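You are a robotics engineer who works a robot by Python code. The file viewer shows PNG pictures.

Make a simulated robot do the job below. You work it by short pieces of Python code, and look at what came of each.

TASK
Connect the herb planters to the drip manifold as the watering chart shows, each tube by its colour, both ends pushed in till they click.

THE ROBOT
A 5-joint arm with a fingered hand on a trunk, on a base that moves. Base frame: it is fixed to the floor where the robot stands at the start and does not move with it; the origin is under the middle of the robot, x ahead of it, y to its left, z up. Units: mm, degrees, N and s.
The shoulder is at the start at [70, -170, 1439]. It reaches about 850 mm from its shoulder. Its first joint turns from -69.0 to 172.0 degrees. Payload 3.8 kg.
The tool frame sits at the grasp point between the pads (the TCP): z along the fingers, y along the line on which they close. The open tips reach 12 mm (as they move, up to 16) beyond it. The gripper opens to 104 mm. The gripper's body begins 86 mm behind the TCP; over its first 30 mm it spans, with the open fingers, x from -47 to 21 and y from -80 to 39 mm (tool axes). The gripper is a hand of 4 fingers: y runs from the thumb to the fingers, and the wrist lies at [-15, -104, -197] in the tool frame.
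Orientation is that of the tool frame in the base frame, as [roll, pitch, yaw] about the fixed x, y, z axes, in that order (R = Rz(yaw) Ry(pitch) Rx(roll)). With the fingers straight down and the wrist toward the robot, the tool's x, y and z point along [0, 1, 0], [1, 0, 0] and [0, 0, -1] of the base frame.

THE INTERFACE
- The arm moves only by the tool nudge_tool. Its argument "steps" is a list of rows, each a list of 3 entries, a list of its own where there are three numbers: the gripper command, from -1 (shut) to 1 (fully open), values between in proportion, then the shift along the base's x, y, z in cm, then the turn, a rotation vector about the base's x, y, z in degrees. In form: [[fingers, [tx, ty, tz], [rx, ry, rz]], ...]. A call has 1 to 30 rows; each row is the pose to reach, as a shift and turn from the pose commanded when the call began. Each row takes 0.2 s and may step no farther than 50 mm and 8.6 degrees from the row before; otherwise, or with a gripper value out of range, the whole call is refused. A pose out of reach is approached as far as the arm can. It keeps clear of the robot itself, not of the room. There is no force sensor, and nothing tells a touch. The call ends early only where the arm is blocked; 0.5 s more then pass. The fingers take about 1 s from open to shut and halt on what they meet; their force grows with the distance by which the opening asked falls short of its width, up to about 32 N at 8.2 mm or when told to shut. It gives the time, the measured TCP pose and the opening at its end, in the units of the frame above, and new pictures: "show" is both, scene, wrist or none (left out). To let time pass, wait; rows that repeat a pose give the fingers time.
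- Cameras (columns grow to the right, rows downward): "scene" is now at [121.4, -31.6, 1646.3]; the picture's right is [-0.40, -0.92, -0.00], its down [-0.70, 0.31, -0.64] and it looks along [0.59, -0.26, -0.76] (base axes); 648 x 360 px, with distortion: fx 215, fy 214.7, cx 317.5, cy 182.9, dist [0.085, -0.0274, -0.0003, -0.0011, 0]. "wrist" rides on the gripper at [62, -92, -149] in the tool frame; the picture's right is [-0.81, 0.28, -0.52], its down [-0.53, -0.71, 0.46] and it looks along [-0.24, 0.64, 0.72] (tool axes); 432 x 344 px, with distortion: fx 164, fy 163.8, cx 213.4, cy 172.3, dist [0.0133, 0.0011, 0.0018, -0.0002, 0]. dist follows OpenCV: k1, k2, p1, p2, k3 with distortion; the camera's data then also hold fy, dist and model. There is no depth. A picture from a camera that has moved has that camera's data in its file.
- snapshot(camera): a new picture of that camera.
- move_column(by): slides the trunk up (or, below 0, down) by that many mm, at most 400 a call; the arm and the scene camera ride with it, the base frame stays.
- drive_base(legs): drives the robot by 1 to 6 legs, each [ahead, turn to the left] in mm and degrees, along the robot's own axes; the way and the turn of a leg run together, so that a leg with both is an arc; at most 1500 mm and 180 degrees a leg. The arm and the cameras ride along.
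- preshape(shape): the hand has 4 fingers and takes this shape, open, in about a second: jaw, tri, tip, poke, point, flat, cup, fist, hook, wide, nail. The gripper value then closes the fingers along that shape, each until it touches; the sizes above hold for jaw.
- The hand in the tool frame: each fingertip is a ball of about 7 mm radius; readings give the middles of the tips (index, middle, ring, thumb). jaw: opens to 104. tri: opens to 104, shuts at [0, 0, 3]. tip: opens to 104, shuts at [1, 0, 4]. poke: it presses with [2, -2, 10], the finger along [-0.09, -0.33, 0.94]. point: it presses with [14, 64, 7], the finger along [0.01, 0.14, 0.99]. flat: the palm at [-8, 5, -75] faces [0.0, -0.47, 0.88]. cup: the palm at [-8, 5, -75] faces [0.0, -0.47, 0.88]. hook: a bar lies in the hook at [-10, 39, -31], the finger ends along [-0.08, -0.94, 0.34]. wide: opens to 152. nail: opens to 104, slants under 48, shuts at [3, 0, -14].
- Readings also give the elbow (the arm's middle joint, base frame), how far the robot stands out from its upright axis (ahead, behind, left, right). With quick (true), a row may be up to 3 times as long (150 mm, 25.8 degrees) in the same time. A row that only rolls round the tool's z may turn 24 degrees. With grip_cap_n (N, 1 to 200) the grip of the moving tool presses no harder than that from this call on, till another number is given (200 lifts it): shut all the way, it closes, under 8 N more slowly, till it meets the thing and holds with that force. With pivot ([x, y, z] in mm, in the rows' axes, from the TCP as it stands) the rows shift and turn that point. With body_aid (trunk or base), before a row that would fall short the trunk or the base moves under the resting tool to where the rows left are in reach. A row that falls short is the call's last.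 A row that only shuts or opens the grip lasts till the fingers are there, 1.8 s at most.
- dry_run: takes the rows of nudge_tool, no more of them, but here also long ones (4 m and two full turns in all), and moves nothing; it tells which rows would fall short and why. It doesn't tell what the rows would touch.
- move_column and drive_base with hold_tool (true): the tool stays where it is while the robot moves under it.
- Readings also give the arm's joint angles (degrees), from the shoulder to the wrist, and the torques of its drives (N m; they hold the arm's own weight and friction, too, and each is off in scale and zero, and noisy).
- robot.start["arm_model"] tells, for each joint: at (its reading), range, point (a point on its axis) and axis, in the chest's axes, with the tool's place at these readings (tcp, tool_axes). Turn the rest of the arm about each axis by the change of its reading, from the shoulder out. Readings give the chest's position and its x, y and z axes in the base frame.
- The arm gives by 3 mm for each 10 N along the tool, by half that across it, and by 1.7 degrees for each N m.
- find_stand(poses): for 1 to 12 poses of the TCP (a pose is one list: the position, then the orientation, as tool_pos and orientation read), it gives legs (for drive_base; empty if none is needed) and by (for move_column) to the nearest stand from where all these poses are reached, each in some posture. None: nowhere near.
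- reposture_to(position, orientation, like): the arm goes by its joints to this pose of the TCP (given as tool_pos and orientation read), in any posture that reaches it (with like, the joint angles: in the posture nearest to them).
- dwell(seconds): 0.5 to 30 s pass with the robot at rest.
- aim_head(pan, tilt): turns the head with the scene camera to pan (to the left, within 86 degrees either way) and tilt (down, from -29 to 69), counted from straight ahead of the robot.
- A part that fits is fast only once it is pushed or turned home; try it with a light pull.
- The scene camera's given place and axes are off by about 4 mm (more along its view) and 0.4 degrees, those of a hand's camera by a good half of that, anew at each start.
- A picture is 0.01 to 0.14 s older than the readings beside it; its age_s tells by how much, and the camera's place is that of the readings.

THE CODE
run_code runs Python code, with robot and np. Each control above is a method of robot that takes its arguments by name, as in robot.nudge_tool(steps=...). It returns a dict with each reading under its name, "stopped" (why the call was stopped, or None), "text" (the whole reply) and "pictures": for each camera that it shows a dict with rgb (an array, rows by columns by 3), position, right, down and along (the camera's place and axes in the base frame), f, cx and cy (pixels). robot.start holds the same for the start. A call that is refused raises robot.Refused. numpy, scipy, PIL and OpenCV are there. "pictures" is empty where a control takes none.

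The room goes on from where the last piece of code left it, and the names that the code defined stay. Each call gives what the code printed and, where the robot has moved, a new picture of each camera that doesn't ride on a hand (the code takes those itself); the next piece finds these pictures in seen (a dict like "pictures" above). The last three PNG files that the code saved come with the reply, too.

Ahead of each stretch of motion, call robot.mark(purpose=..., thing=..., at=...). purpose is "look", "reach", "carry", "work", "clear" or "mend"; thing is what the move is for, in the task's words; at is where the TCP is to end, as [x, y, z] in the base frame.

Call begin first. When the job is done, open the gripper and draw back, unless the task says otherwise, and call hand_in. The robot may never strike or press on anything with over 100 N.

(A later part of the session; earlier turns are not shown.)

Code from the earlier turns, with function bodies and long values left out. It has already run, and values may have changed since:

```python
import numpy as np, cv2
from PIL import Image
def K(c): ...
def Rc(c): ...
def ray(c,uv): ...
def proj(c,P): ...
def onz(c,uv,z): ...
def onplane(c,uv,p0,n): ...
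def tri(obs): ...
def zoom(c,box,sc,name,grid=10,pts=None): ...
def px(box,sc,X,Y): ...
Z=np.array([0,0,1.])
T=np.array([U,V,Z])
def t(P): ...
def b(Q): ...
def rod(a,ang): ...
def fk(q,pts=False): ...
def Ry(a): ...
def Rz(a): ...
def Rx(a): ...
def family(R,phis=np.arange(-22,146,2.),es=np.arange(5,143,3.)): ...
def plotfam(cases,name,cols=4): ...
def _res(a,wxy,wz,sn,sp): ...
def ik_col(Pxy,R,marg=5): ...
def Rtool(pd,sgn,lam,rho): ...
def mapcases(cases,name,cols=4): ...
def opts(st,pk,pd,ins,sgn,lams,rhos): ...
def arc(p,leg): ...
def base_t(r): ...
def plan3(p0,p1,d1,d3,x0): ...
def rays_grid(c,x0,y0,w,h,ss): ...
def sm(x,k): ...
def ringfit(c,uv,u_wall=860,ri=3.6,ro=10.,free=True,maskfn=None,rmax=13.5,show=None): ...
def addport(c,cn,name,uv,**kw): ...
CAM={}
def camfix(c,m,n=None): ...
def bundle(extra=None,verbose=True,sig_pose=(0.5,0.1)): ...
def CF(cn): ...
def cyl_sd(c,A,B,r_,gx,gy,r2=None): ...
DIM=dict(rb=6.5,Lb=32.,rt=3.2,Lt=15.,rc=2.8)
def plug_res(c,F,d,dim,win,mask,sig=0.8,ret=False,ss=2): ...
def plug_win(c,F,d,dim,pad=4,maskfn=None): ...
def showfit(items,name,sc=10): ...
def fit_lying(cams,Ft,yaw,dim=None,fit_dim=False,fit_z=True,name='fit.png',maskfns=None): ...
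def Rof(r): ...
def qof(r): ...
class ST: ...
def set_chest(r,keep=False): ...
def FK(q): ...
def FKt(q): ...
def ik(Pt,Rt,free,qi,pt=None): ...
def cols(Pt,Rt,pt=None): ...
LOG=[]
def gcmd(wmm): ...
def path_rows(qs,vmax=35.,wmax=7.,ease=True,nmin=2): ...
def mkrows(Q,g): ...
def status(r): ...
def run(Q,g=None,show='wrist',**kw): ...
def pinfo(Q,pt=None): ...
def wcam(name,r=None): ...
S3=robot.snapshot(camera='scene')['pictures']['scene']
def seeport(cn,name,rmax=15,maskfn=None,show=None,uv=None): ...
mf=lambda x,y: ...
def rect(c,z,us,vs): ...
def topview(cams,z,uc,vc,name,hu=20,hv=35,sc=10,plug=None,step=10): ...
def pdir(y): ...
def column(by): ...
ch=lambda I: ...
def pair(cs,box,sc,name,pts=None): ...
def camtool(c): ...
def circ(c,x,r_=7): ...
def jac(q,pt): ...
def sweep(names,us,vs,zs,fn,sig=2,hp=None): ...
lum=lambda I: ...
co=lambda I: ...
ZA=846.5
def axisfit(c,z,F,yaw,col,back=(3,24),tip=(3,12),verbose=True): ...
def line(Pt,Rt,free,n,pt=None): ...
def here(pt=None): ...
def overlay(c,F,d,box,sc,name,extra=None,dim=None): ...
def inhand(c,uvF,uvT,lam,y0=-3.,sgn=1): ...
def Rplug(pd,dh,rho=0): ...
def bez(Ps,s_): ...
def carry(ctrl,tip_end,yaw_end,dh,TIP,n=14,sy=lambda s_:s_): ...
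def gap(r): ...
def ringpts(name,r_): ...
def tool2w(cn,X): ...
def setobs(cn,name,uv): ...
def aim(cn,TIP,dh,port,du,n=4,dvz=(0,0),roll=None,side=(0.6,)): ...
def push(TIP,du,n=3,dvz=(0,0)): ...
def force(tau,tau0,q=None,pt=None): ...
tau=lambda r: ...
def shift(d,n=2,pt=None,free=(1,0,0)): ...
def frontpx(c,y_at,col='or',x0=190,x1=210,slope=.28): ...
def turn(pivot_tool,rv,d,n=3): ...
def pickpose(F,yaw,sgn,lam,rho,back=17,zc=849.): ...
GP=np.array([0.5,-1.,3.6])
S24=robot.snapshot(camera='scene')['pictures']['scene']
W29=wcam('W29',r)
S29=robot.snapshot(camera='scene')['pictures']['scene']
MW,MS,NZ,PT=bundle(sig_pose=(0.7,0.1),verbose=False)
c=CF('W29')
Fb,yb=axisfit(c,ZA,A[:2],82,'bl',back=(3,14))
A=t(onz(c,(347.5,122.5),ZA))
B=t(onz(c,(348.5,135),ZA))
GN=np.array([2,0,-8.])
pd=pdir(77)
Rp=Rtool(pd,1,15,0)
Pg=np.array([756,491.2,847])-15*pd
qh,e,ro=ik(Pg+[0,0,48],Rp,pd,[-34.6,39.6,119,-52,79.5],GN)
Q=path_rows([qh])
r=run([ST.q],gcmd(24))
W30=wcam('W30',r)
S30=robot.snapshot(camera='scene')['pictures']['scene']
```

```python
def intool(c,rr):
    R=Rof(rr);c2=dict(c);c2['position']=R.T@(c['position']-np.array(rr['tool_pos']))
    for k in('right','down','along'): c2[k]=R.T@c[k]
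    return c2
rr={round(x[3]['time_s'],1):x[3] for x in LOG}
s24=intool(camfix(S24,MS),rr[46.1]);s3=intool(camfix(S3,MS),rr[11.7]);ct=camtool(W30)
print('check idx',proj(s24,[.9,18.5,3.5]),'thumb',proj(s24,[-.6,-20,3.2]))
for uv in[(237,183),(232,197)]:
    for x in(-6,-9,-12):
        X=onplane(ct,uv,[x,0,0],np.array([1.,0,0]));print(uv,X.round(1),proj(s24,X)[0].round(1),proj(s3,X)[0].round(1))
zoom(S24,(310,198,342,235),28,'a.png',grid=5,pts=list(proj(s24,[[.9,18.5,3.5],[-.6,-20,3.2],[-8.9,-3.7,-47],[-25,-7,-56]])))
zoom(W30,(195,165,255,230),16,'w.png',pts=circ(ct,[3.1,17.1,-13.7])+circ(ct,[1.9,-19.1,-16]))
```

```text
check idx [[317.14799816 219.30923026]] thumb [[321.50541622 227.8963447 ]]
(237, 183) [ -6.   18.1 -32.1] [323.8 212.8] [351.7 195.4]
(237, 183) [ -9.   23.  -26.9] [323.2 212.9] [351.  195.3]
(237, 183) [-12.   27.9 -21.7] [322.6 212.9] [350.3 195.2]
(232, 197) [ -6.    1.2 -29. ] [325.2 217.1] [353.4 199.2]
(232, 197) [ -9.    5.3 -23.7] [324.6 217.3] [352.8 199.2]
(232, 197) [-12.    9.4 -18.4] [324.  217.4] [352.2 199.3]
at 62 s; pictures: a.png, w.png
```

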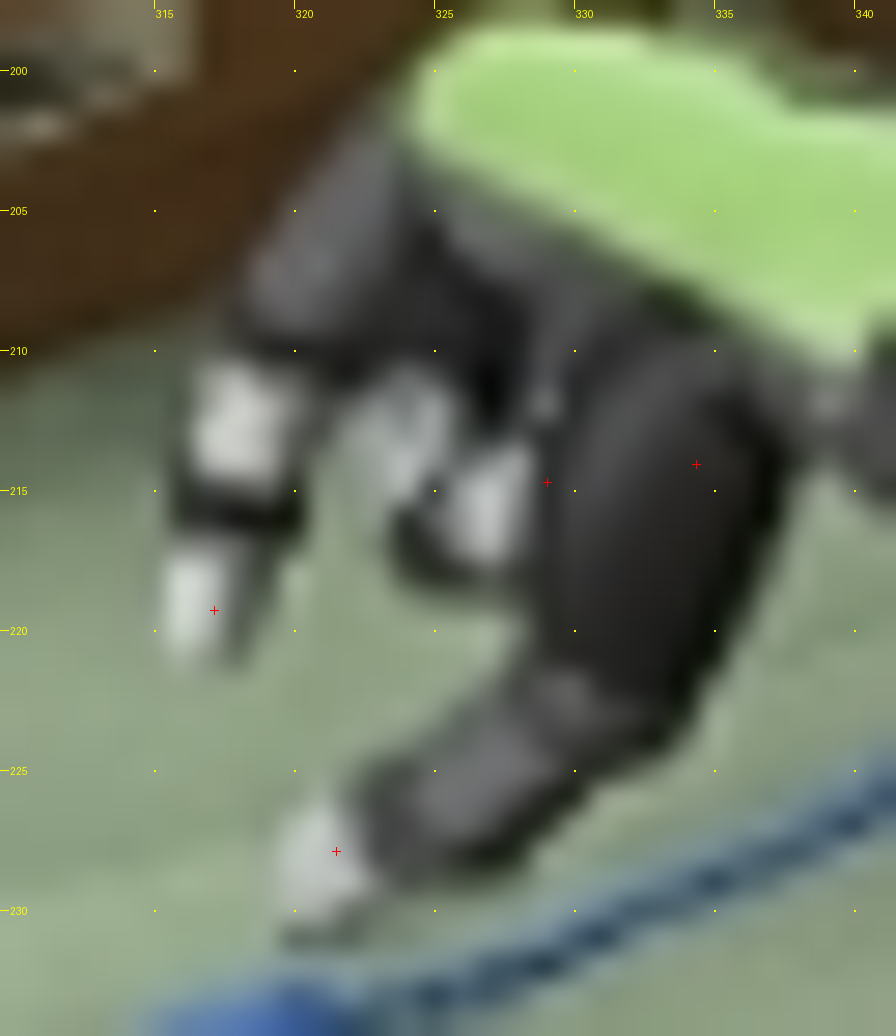

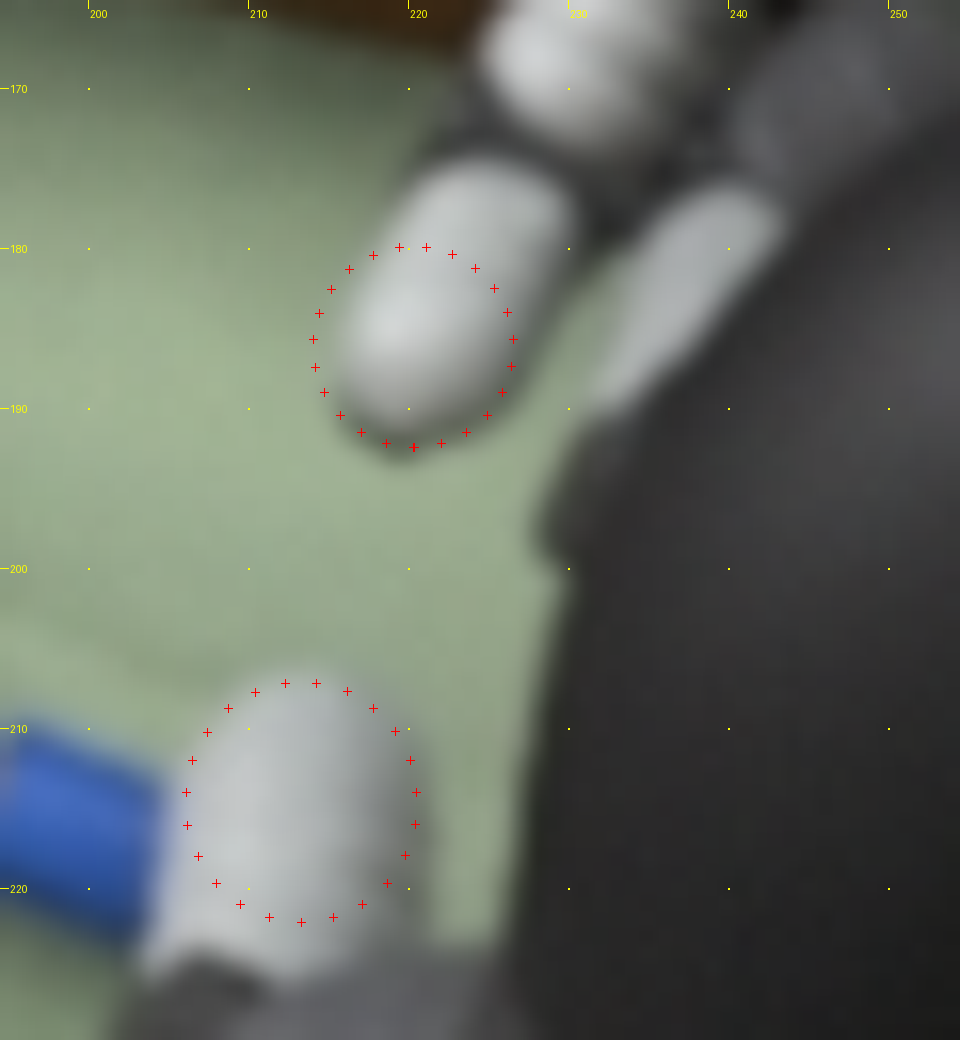

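```python
GN=np.array([2.5,-0.7,-15.])
Fb,yb=axisfit(CF('W30'),ZA,(756,491.2),77,'bl',back=(2,10))
def pickpose(F,yaw,sgn,lam,rho,back=17,zc=849.,pt=None):
    pt=GP if pt is None else pt
    pd=pdir(yaw);Pg=np.array([F[0],F[1],zc])-back*pd;Rp=Rtool(pd,sgn,lam,rho)
    cs=cols(Pg-ST.off,Rp,pt);cs=sorted(cs,key=lambda x:np.abs(x[1]-ST.q)[1]);zc_,qi=cs[0];h=ST.C[2]-zc_
    qh,e,ro=ik(Pg-ST.off+[0,0,h],Rp,pd,qi,pt);print('hover h',round(h,1),qh.round(1),round(e,3),round(ro,2));return qh,h
ST.off=np.array([0.,0.,-0.4])
qh,h=pickpose((756,491.2),77,1,10,-1,back=18,zc=847,pt=GN)
Q=path_rows([qh],vmax=15,wmax=3);pinfo(Q,GN)
r=run(Q,show='none');TF=tau(r)
r=column(-(h-3.5));W31=wcam('W31');print(tau(r)-TF,(-jac(ST.q,GN).T@[0,0,1]).round(3))
zoom(W31,(175,165,250,235),12,'w.png')
print(t(tool2w('W31',GN)[0]),t(np.array(r['tool_pos'])+Rof(r)@GN));axisfit(CF('W31'),ZA,(756,491.2),77,'bl',back=(2,10))
```

```text
F [756.5 490.8] yaw 77.4 body-only yaw 76.9 widths 14.2 6.5 offs 0.0 -0.0
hover h 64.8 [-33.9  42.5 125.9 -63.1  78.7] 0.0 -0.01
[752. 475. 903.] x [0.22 0.95 0.25] y [ 0.97 -0.23  0.01] q [-36.  43. 124. -56.  82.]
[752. 475. 907.] x [0.22 0.95 0.22] y [ 0.97 -0.23  0.02] q [-35.  43. 125. -59.  81.]
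[752. 474. 910.] x [0.22 0.96 0.19] y [ 0.97 -0.22  0.02] q [-34.  43. 125. -62.  79.]
[752. 474. 912.] x [0.22 0.96 0.17] y [ 0.97 -0.22  0.02] q [-34.  43. 126. -63.  79.]
t 63.6 stop None | tcp [753.9 474.3 896.1] err [ 1.   0.7 -0.9] rot err [0.03 0.12 0.04] | w 23.7 tips [3.0, 19.3, -13.3] [2.3, -19.9, -15.8]
   q [-33.9  42.4 125.9 -63.2  78.6] dq [ 0.01 -0.11 -0.01 -0.09 -0.11] tau [0.3  7.89 4.27 0.32 0.03]
t 64.9 stop None | tcp [753.  473.9 835.4] err [ 0.1  0.3 -0.3] rot err [0.03 0.12 0.14] | w 23.7 tips [3.0, 19.3, -13.3] [2.3, -19.9, -15.8]
   q [-34.   42.4 125.8 -62.9  78.6] dq [-0.09 -0.11 -0.11  0.21 -0.11] tau [ 0.97  7.28  4.57  0.34 -0.05]
   chest [499.5, 459.8, 1302.3] [ 499.7  458.4 1300.4]
[ 0.67 -0.61  0.3   0.02 -0.08] [-0.261 -0.14  -0.3   -0.069 -0.015]
[752.50973758 474.22110042 849.03535038] [752.04890104 473.96536163 850.59358626]
F [755.6 491. ] yaw 79.0 body-only yaw 78.0 widths 15.8 6.3 offs -0.01 0.01
at 65 s; pictures: scene, w.png
```

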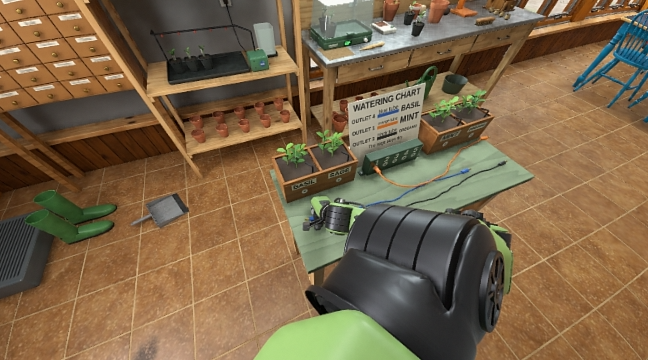

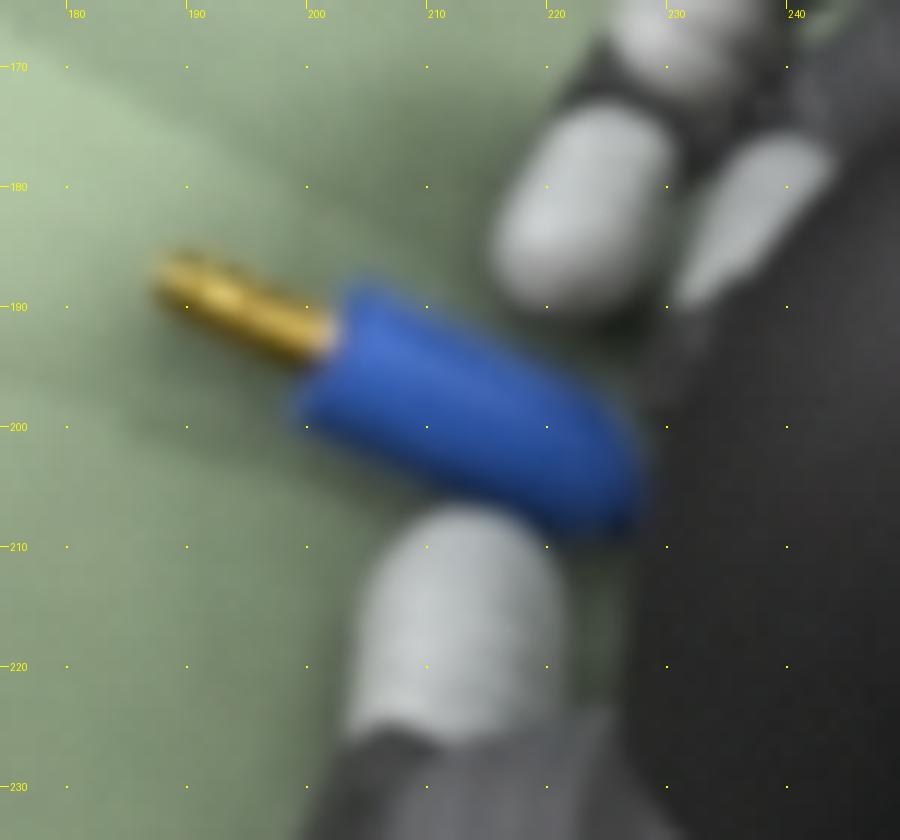

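```python
TF=tau(r)
r=column(-3.5);W32=wcam('W32');print(tau(r)-TF)
pair([W31,W32],(180,170,240,230),13,'w.png')
print(t(tool2w('W32',GN)[0]),t(np.array(r['tool_pos'])+Rof(r)@GN))
```

```text
t 65.7 stop None | tcp [752.8 472.8 832.7] err [-0.2 -0.7  0.5] rot err [0.03 0.12 0.04] | w 23.8 tips [2.2, 18.7, -14.2] [1.6, -19.7, -16.1]
   q [-34.   42.5 126.  -63.1  78.8] dq [-0.09 -0.01  0.09  0.01  0.09] tau [-0.5   6.63  3.41  0.24 -0.05]
   chest [500.2, 459.3, 1297.2] [ 499.7  458.4 1296.9]
[-1.47 -0.65 -1.16 -0.1   0.  ]
[752.0039992  474.39992948 846.82899745] [751.81693364 472.91053543 847.89358626]
at 66 s; pictures: scene, w.png
```

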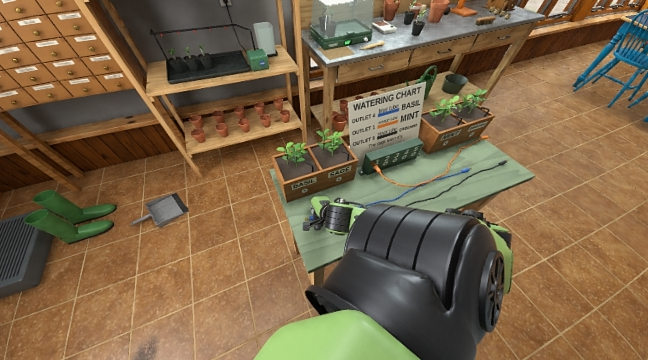

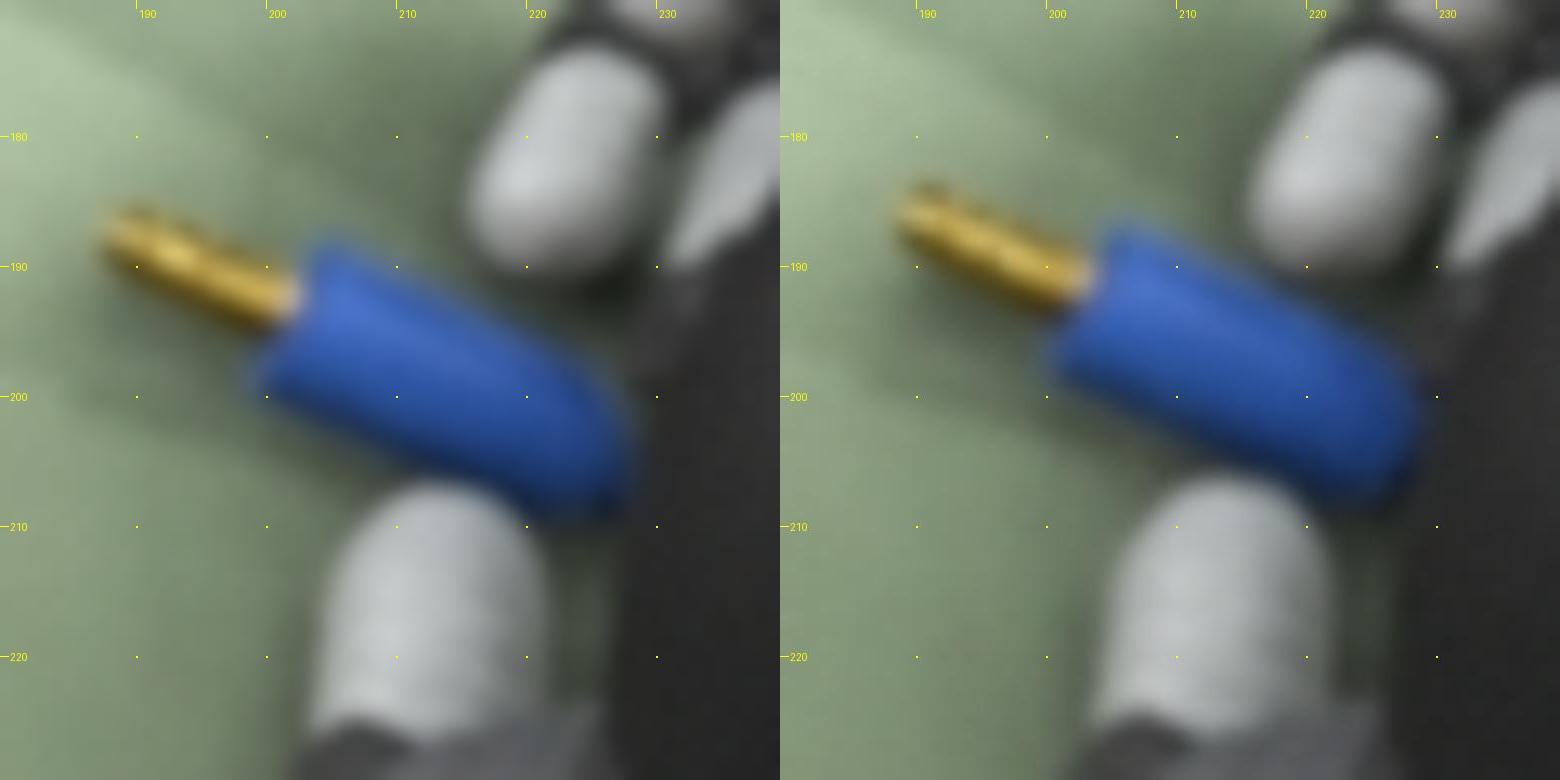

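```python
r=run([ST.q],-1,grip_cap_n=6);W33=wcam('W33',r);print(gap(r),tau(r)-TF)
assert gap(r)>19
r=column(12);W34=wcam('W34');print(gap(r))
pair([W33,W34],(180,170,240,230),13,'w.png')
```

```text
t 66.4 stop None | tcp [751.1 474.  833.6] err [-1.8  0.4  1.4] rot err [0.03 0.12 0.04] | w 13.7 tips [3.2, 12.0, -12.5] [2.2, -15.9, -14.5]
   q [-34.1  42.5 126.1 -63.1  78.8] dq [-0.19 -0.01  0.19  0.01  0.09] tau [-0.1   6.96  3.13  0.05 -0.06]
27.9 [-1.07 -0.32 -1.44 -0.29 -0.01]
t 67.3 stop None | tcp [753.2 473.9 841.9] err [ 0.3  0.3 -2.3] rot err [0.03 0.12 0.04] | w 8.4 tips [3.1, 11.4, -13.1] [2.2, -14.0, -14.4]
   q [-33.9  42.4 125.9 -63.1  78.6] dq [ 0.01 -0.11 -0.01  0.01 -0.11] tau [-0.21  8.01  5.08  0.21  0.06]
   chest [500.5, 458.7, 1308.8] [ 499.7  458.4 1308.9]
25.4
at 67 s; pictures: scene, w.png
```

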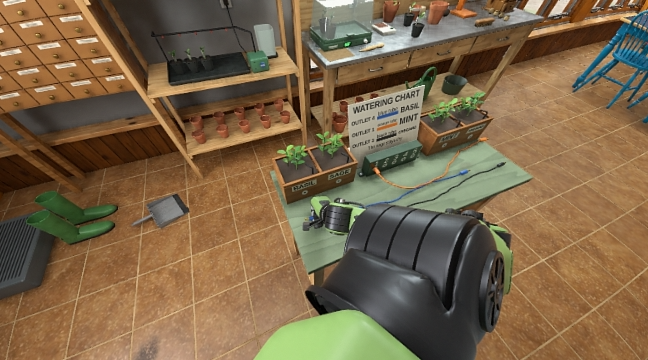

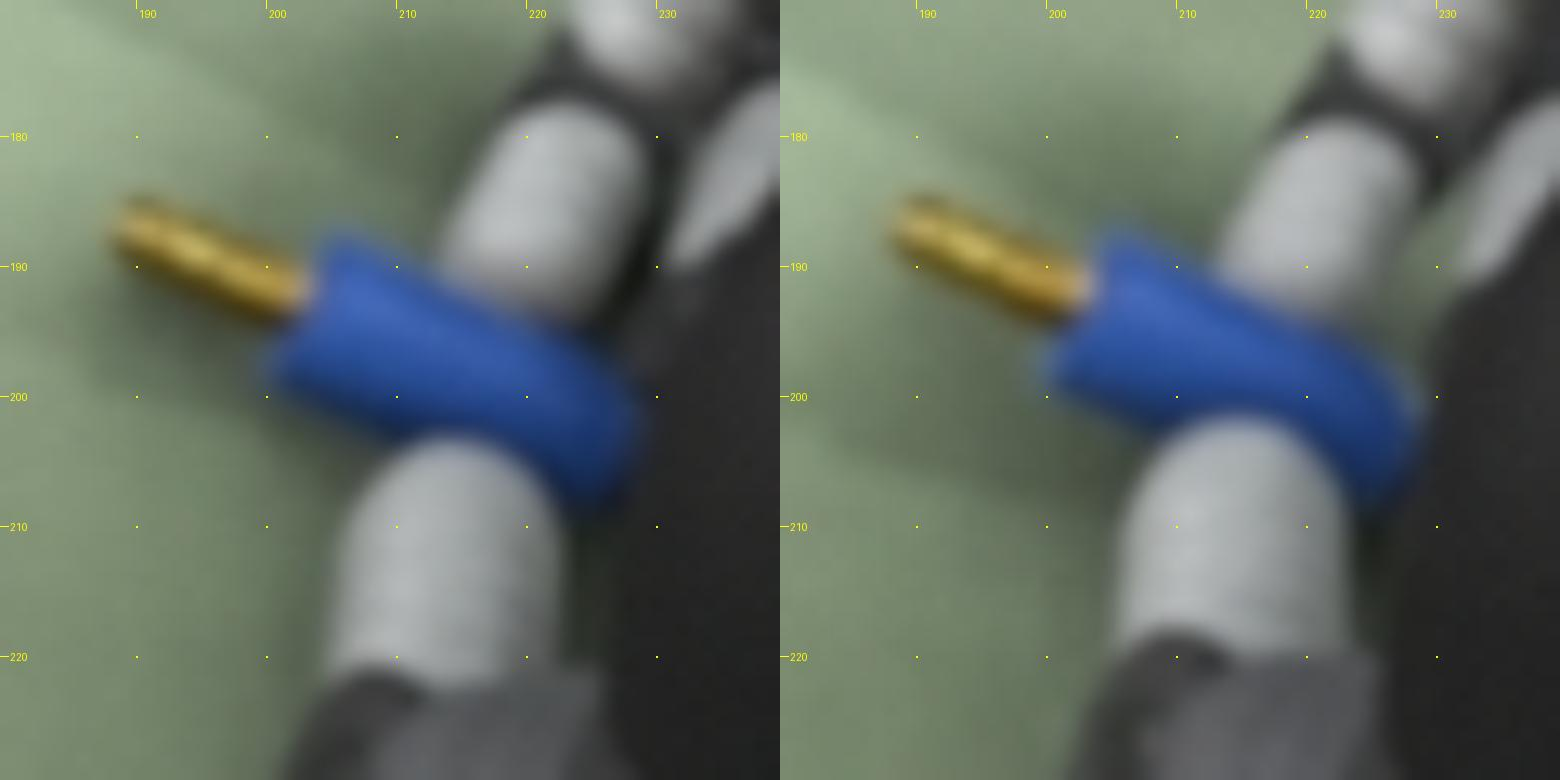

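```python
robot.mark(purpose='carry',thing='blue tube, left plug to the basil planter',at=b([800,470,866]).round().tolist())
r=run(shift([0,0,4],2,GN,pd),grip_cap_n=12,show='none')
r=column(45);W35=wcam('W35');print(gap(r))
pair([W34,W35],(180,170,240,230),13,'w.png')
def inhand(c,uvF,uvT,lam,y0=-3.,sgn=1,back=15):
    n=np.cross(ray(c,uvF),ray(c,uvT));cl,sl=sgn*np.cos(np.radians(lam)),np.sin(np.radians(lam))
    k=-(n[0]*cl+n[2]*sl)/n[1];d=np.array([cl,k,sl]);d/=np.linalg.norm(d)
    F=onplane(c,uvF,[0,y0+back*d[1],0],np.array([0,1.,0]))
    print('lam',lam,'yaw',np.degrees(np.arcsin(d[1])).round(1),'F',F.round(1),'tip',(F+d*DIM['Lt']).round(1),'at pinch',(F-back*d).round(1),'tip px',proj(c,F+d*DIM['Lt'])[0].round(1));return F,d
Fh,dh=inhand(camtool(W35),(202.7,192.7),(188.4,185.9),10,y0=-1.3,back=17)
overlay(camtool(W35),Fh,dh,(180,175,235,215),20,'w0.png')
```

```text
t 68.2 stop None | tcp [754.3 472.9 847.3] err [ 1.4 -0.7 -0.9] rot err [ 0.    0.01 -0.11] | w 7.0 tips [3.0, 9.7, -12.8] [1.5, -13.6, -15.7]
   q [-34.2  43.4 126.5 -63.5  79.6] dq [-0.06  0.2  -0.13  0.11  0.22] tau [0.17 8.24 4.92 0.27 0.06]
t 69.3 stop None | tcp [752.  472.6 892.4] err [-1.  -0.9 -0.8] rot err [ 0.03  0.11 -0.09] | w 7.0 tips [3.0, 9.7, -12.8] [1.5, -13.6, -15.7]
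   q [-34.3  43.3 126.3 -63.3  79.5] dq [-0.16  0.1  -0.33  0.31  0.12] tau [0.   8.   4.8  0.22 0.04]
   chest [499.7, 458.3, 1353.9] [ 499.7  458.4 1353.9]
23.299999999999997
lam 10 yaw -0.4 F [ 18.9  -1.4 -12. ] tip [33.7 -1.5 -9.4] at pinch [  2.2  -1.3 -15. ] tip px [189.5 186.4]
at 69 s; pictures: scene, w.png, w0.png
```

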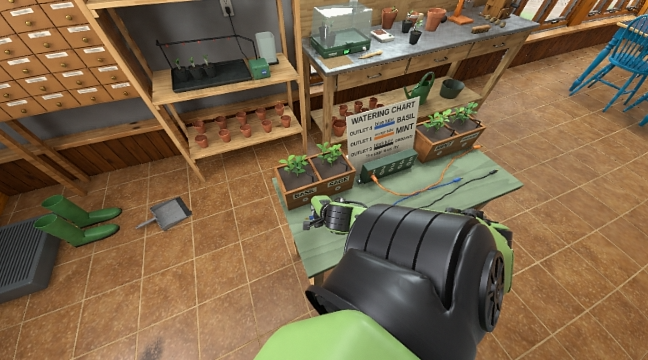

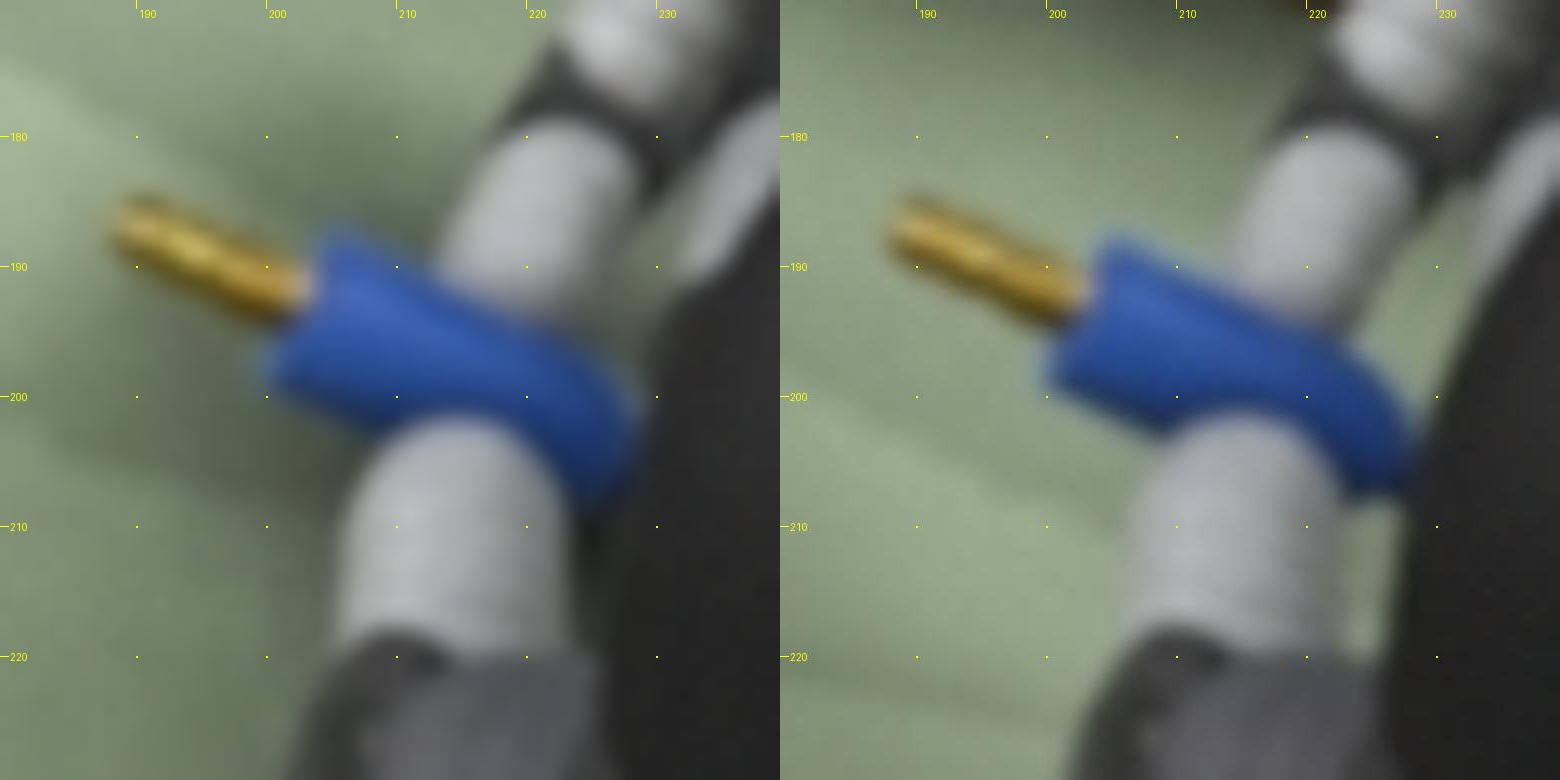

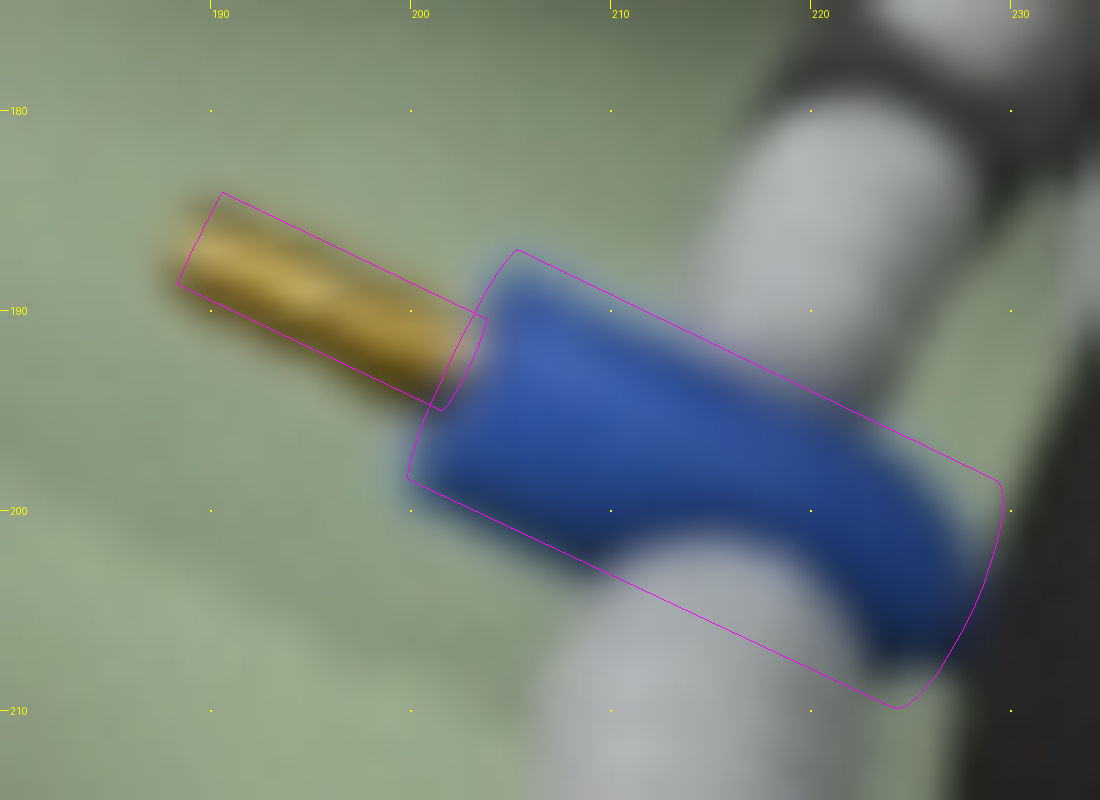

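```python
DIM.update(Lt=15.8,rt=2.8)
Fh,dh=inhand(camtool(W35),(202.5,193.1),(188.3,186.1),10,y0=-1.6,back=17);TIP=Fh+dh*DIM['Lt']
def carry(ctrl,tip_end,yaw_end,dh,TIP,n=14,sy=lambda s_:s_,L=32):
    pt=TIP-dh*L;Xs,R=here(pt);d0=R@dh;y0=np.degrees(np.arctan2(d0[1],d0[0]));p0=np.degrees(np.arcsin(d0[2]))
    q=ST.q;out=[];X1=np.array(tip_end)-ST.off-pdir(yaw_end)*L
    for s_ in np.arange(1,n+1)/n:
        y=y0+(yaw_end-y0)*sy(s_);pp=np.radians(p0*(1-s_));d=pdir(y)*np.cos(pp)+Z*np.sin(pp)
        Rt=rod(np.cross(pdir(y),Z),pp)@Rplug(pdir(y),dh)
        q,e,ro=ik(bez([Xs]+list(ctrl)+[X1],s_),Rt,d,q,pt);assert e<.05,(s_,e);out.append(q)
    print('end roll',round(ro,1));return out
ST.off=np.array([-0.8,0.3,-0.9])
W_=carry([(765,470,900),(785,470,885)],PT['basil']+[-16,0,0],0,dh,TIP)
Q=path_rows(W_[:8],vmax=22,wmax=6);pinfo(Q,GN);pinfo(W_[8:],GN)
r=run(Q,grip_cap_n=15);W36=wcam('W36',r);print(gap(r))
pair([W35,W36],(180,170,240,230),13,'w.png')
```

```text
lam 10 yaw 0.6 F [ 18.7  -1.4 -11.2] tip [34.3 -1.3 -8.5] at pinch [  2.   -1.6 -14.2] tip px [188.7 186.3]
end roll 13.2
[753. 473. 908.] x [0.25 0.95 0.17] y [ 0.97 -0.26  0.01] q [-33.  42. 127. -65.  80.]
[755. 473. 907.] x [0.32 0.93 0.17] y [ 0.95 -0.32 -0.  ] q [-31.  41. 126. -69.  81.]
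[758. 472. 905.] x [0.41 0.9  0.17] y [ 0.91 -0.41 -0.03] q [-29.  39. 126. -73.  83.]
[761. 471. 903.] x [0.49 0.85 0.17] y [ 0.87 -0.49 -0.05] q [-27.  37. 125. -78.  85.]
[765. 471. 901.] x [0.57 0.8  0.17] y [ 0.82 -0.57 -0.08] q [-24.  35. 124. -82.  87.]
[768. 470. 898.] x [0.65 0.74 0.17] y [ 0.76 -0.64 -0.1 ] q [-22.  34. 123. -85.  90.]
[772. 470. 896.] x [0.72 0.68 0.17] y [ 0.7  -0.71 -0.12] q [-20.  32. 121. -88.  93.]
[775. 470. 894.] x [0.78 0.6  0.17] y [ 0.63 -0.77 -0.14] q [-18.  31. 120. -91.  96.]
[778. 469. 892.] x [0.82 0.55 0.17] y [ 0.57 -0.81 -0.15] q [-16.  30. 119. -94.  99.]
[779. 469. 891.] x [0.84 0.52 0.17] y [ 0.54 -0.82 -0.16] q [-16.  30. 118. -95. 100.]
[783. 469. 889.] x [0.88 0.43 0.17] y [ 0.46 -0.87 -0.18] q [-14.  29. 117. -97. 104.]
[787. 469. 887.] x [0.92 0.34 0.17] y [ 0.37 -0.91 -0.19] q [-12.  28. 115. -99. 108.]
[791. 469. 885.] x [0.95 0.25 0.17] y [ 0.29 -0.94 -0.2 ] q [ -10.   27.  113. -102.  112.]
[794. 469. 883.] x [0.97 0.16 0.17] y [ 0.19 -0.96 -0.21] q [  -8.   27.  112. -104.  116.]
[798. 470. 882.] x [0.98 0.06 0.17] y [ 0.1  -0.97 -0.22] q [  -6.   26.  110. -106.  120.]
[802. 470. 881.] x [ 0.98 -0.03  0.17] y [ 0.01 -0.97 -0.23] q [  -5.   25.  108. -108.  124.]
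t 71.6 stop None | tcp [781.1 471.1 876.2] err [ 2.5  0.2 -0. ] rot err [0.08 0.01 0.01] | w 7.3 tips [3.0, 9.7, -12.8] [3.7, -13.8, -14.8]
   q [-15.6  29.9 118.1 -94.4 100.1] dq [ 0.15 -0.05 -0.3   0.1  -0.08] tau [ 2.68  7.13  4.97  0.03 -0.03]
23.5
at 72 s; pictures: scene, w.png
```

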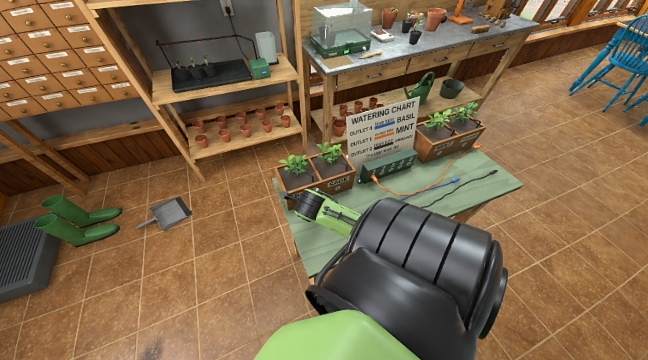

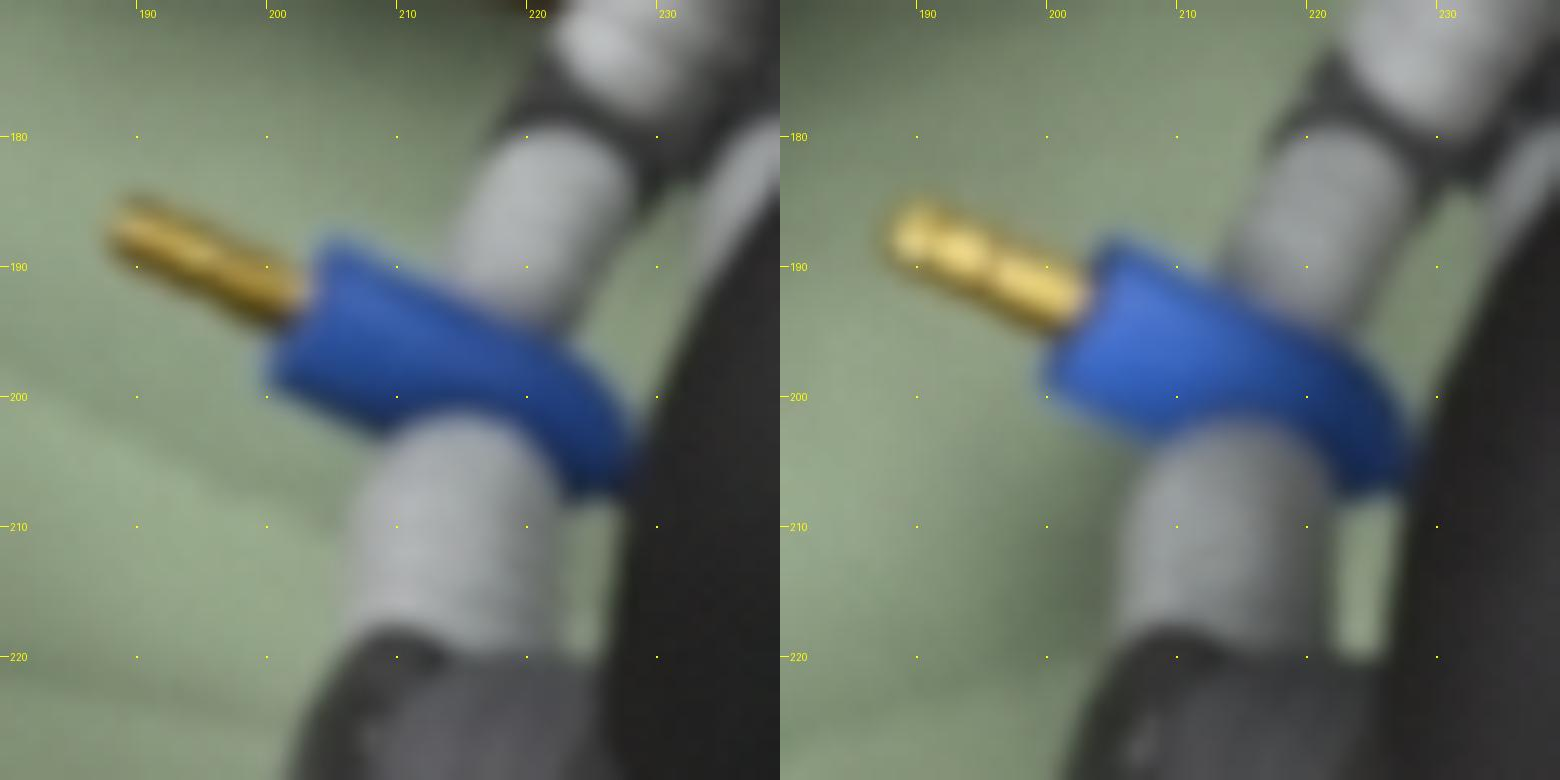

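```python
for du in(0,15,28):
    print(ik(PT['basil']+[du,0,0],Rplug([1,0,0],dh),[1,0,0],W_[-1],TIP))
Q=path_rows(W_[8:],vmax=22,wmax=6)
r=run(Q);W37=wcam('W37',r);print(gap(r));TF=tau(r)
pair([W36,W37],(165,165,235,230),11,'w.png')
c=CF('W37');Fw,Rw=tool2w('W37',Fh);print('tip',t(Fw+Rw@dh*DIM['Lt']).round(1),(T@Rw@dh).round(3),PT['basil'].round(1))
overlay(c,Fw,Rw@dh,(160,162,235,215),19,'w2.png',extra=[ringpts('basil',12),ringpts('basil',4)])
```

```text
(array([  -2.13530823,   25.20598337,  104.83025349, -106.96204603,
        122.83982746]), np.float64(3.999615794114716e-06), np.float64(13.086713129007785))
(array([   0.24859291,   25.35651164,  101.86559069, -106.19981209,
        121.79993707]), np.float64(3.99961579416548e-06), np.float64(12.981686564430618))
(array([   2.32334597,   25.46729304,   99.20547398, -105.42749372,
        120.89878698]), np.float64(3.999615802386629e-06), np.float64(12.949837583720827))
t 74.1 stop None | tcp [802.3 472.3 865.1] err [ 0.7 -0.2 -0.7] rot err [ 0.01 -0.04 -0.04] | w 7.3 tips [3.0, 9.7, -12.8] [3.7, -13.8, -14.8]
   q [  -4.5   25.2  107.7 -107.7  123.9] dq [ 0.04  0.1  -0.16  0.07  0.02] tau [ 5.45  6.91  4.51 -0.02 -0.05]
23.5
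tip [835.4 470.2 878.9] [ 1.    -0.002  0.002] [849.1 471.1 879.2]
at 74 s; pictures: scene, w.png, w2.png
```

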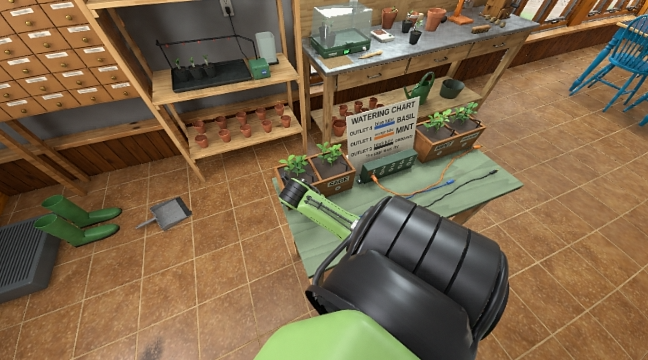

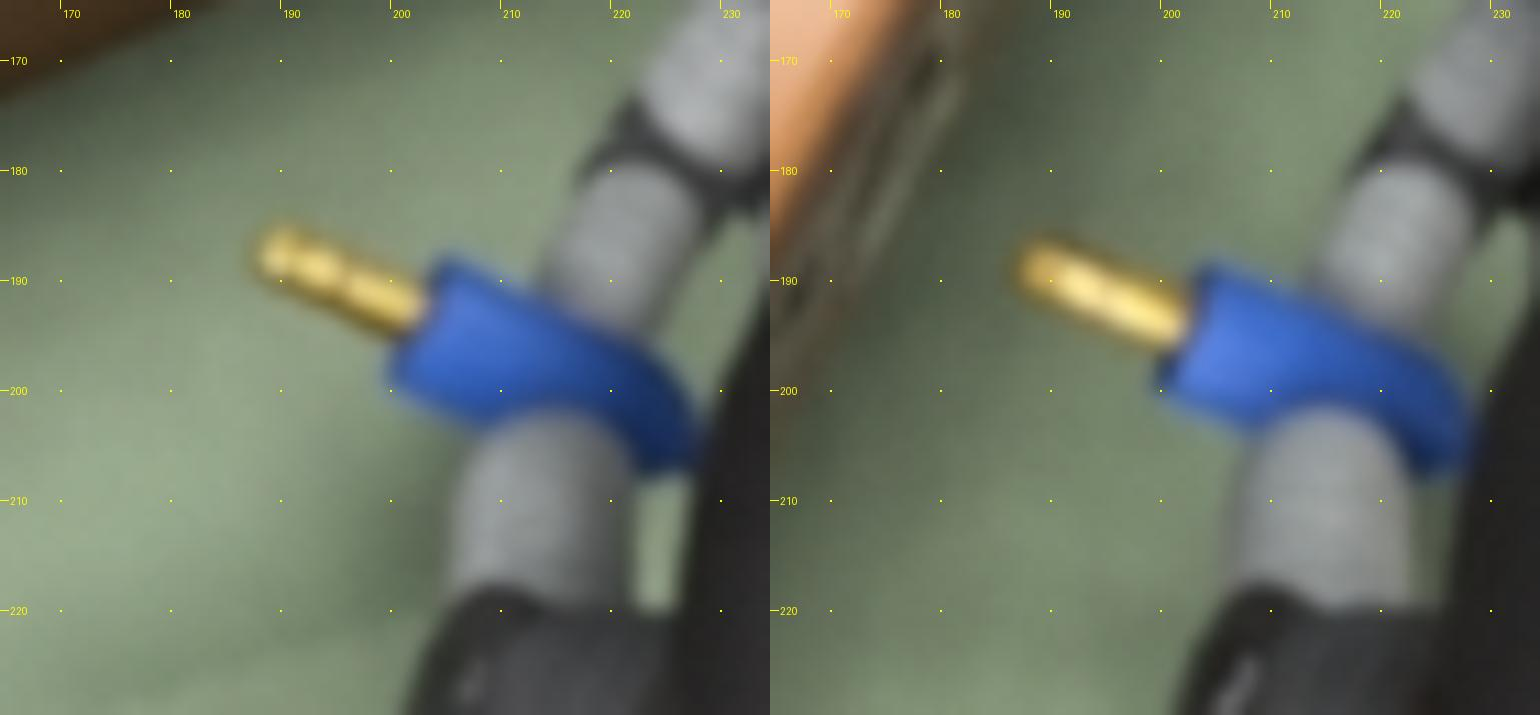

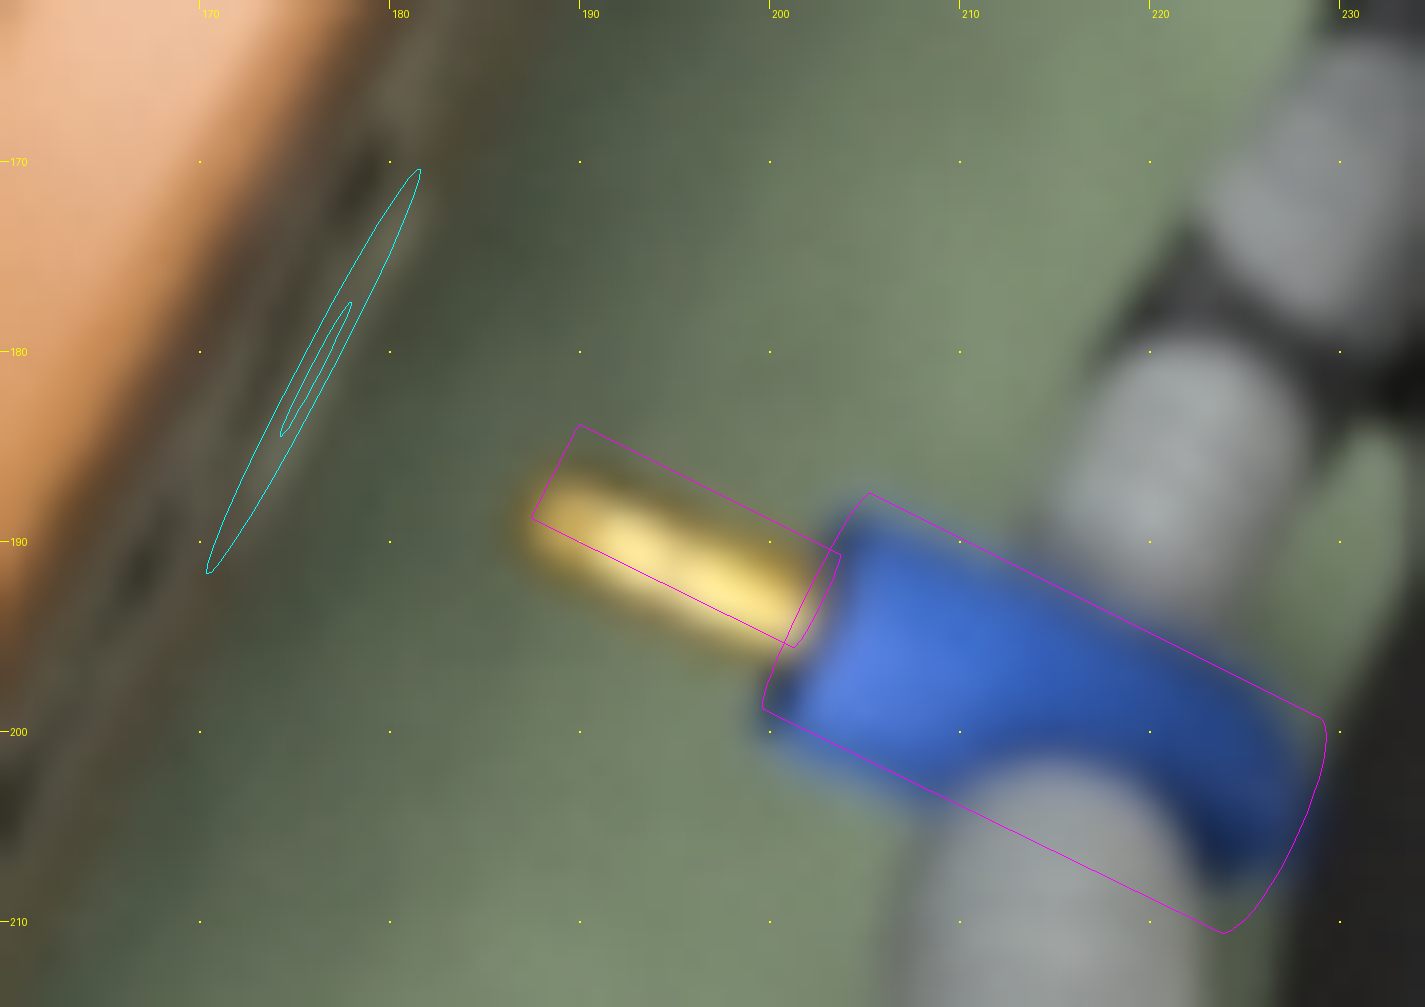

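```python
robot.mark(purpose='work',thing='blue tube, left plug into the basil planter',at=b([832,471,865]).round().tolist())
Fh,dh=inhand(camtool(W37),(201.9,194.2),(187.3,187.9),9.5,y0=-1.8,back=17);TIP=Fh+dh*DIM['Lt']
r=run(aim('W37',TIP,dh,'basil',6,n=6,side=(0.5,)));W38=wcam('W38',r);F=force(tau(r),TF);print(gap(r))
pair([W37,W38],(175,170,240,225),12,'w.png')
```

```text
lam 9.5 yaw -3.0 F [ 18.7  -2.7 -10.8] tip [34.3 -3.5 -8.2] at pinch [  2.   -1.8 -13.6] tip px [187.8 188.1]
tip [835.4 472.5 879.1] dir [0.998 0.057 0.024] -> [855.1 471.1 879.2]
t 76.0 stop None | tcp [821.1 472.4 866.1] err [ 0.  -0.4 -0.6] rot err [ 0.03 -0.09 -0.17] | w 7.0 tips [3.0, 9.7, -12.8] [2.1, -12.8, -14.7]
   q [   0.2   24.8  102.5 -109.5  124.4] dq [-0.11  0.04 -0.16  0.16  0.23] tau [7.92 7.71 5.47 0.55 0.09]
F on hand [-2.5 -0.2 -2.7] +- [0.6 0.6 1. ] resid [ 0.42 -0.28 -0.12 -0.01  0.02]
22.5
at 76 s; pictures: scene, w.png
```

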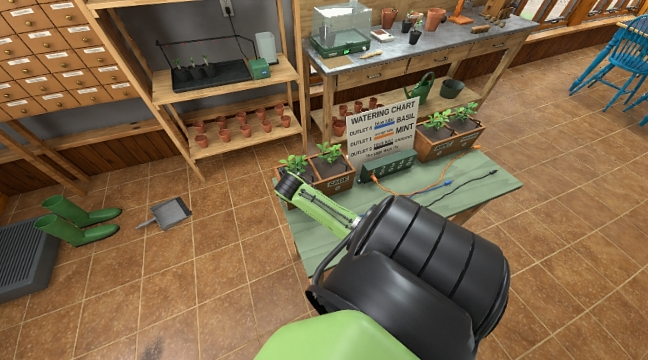

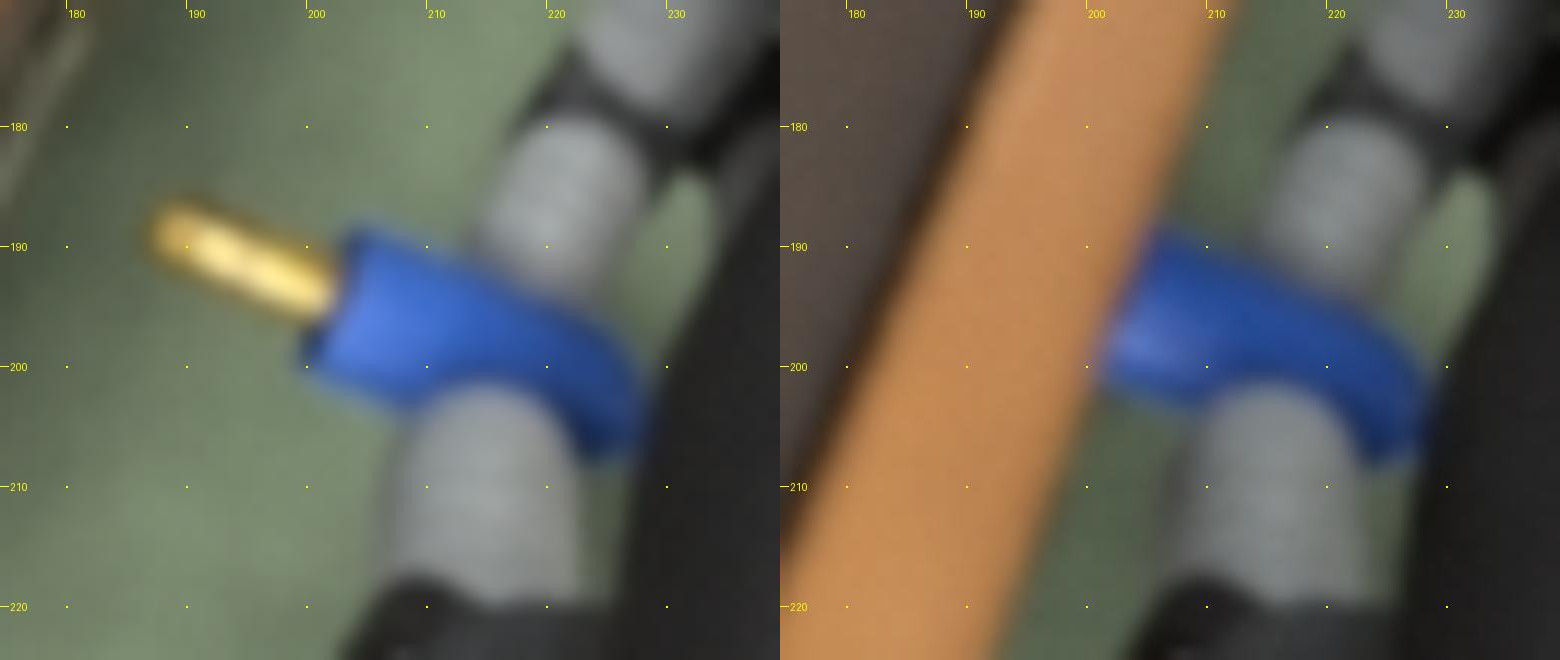

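```python
TF2=TF+np.array([.9,0,.3,0,0])
r=run(push(TIP,16,3,dvz=(0,-0.5)),grip_cap_n=24);W39=wcam('W39',r);F=force(tau(r),TF2);print(gap(r))
pair([W38,W39],(185,170,250,225),12,'w.png')
```

```text
t 77.0 stop None | tcp [827.1 471.7 865.4] err [-4.  -1.2 -0.8] rot err [-0.06 -0.08 -0.39] | w 5.9 tips [2.3, 8.6, -12.8] [0.8, -12.0, -15.8]
   q [   1.5   24.8  100.7 -109.1  123.9] dq [-0.37 -0.06  0.14 -0.12  0.39] tau [11.81  9.28  6.4   1.62  0.19]
F on hand [-8.  -0.6 -3.2] +- [0.6 0.6 1. ] resid [ 0.85  0.06 -0.25 -0.01 -0.02]
20.6
at 77 s; pictures: scene, w.png
```

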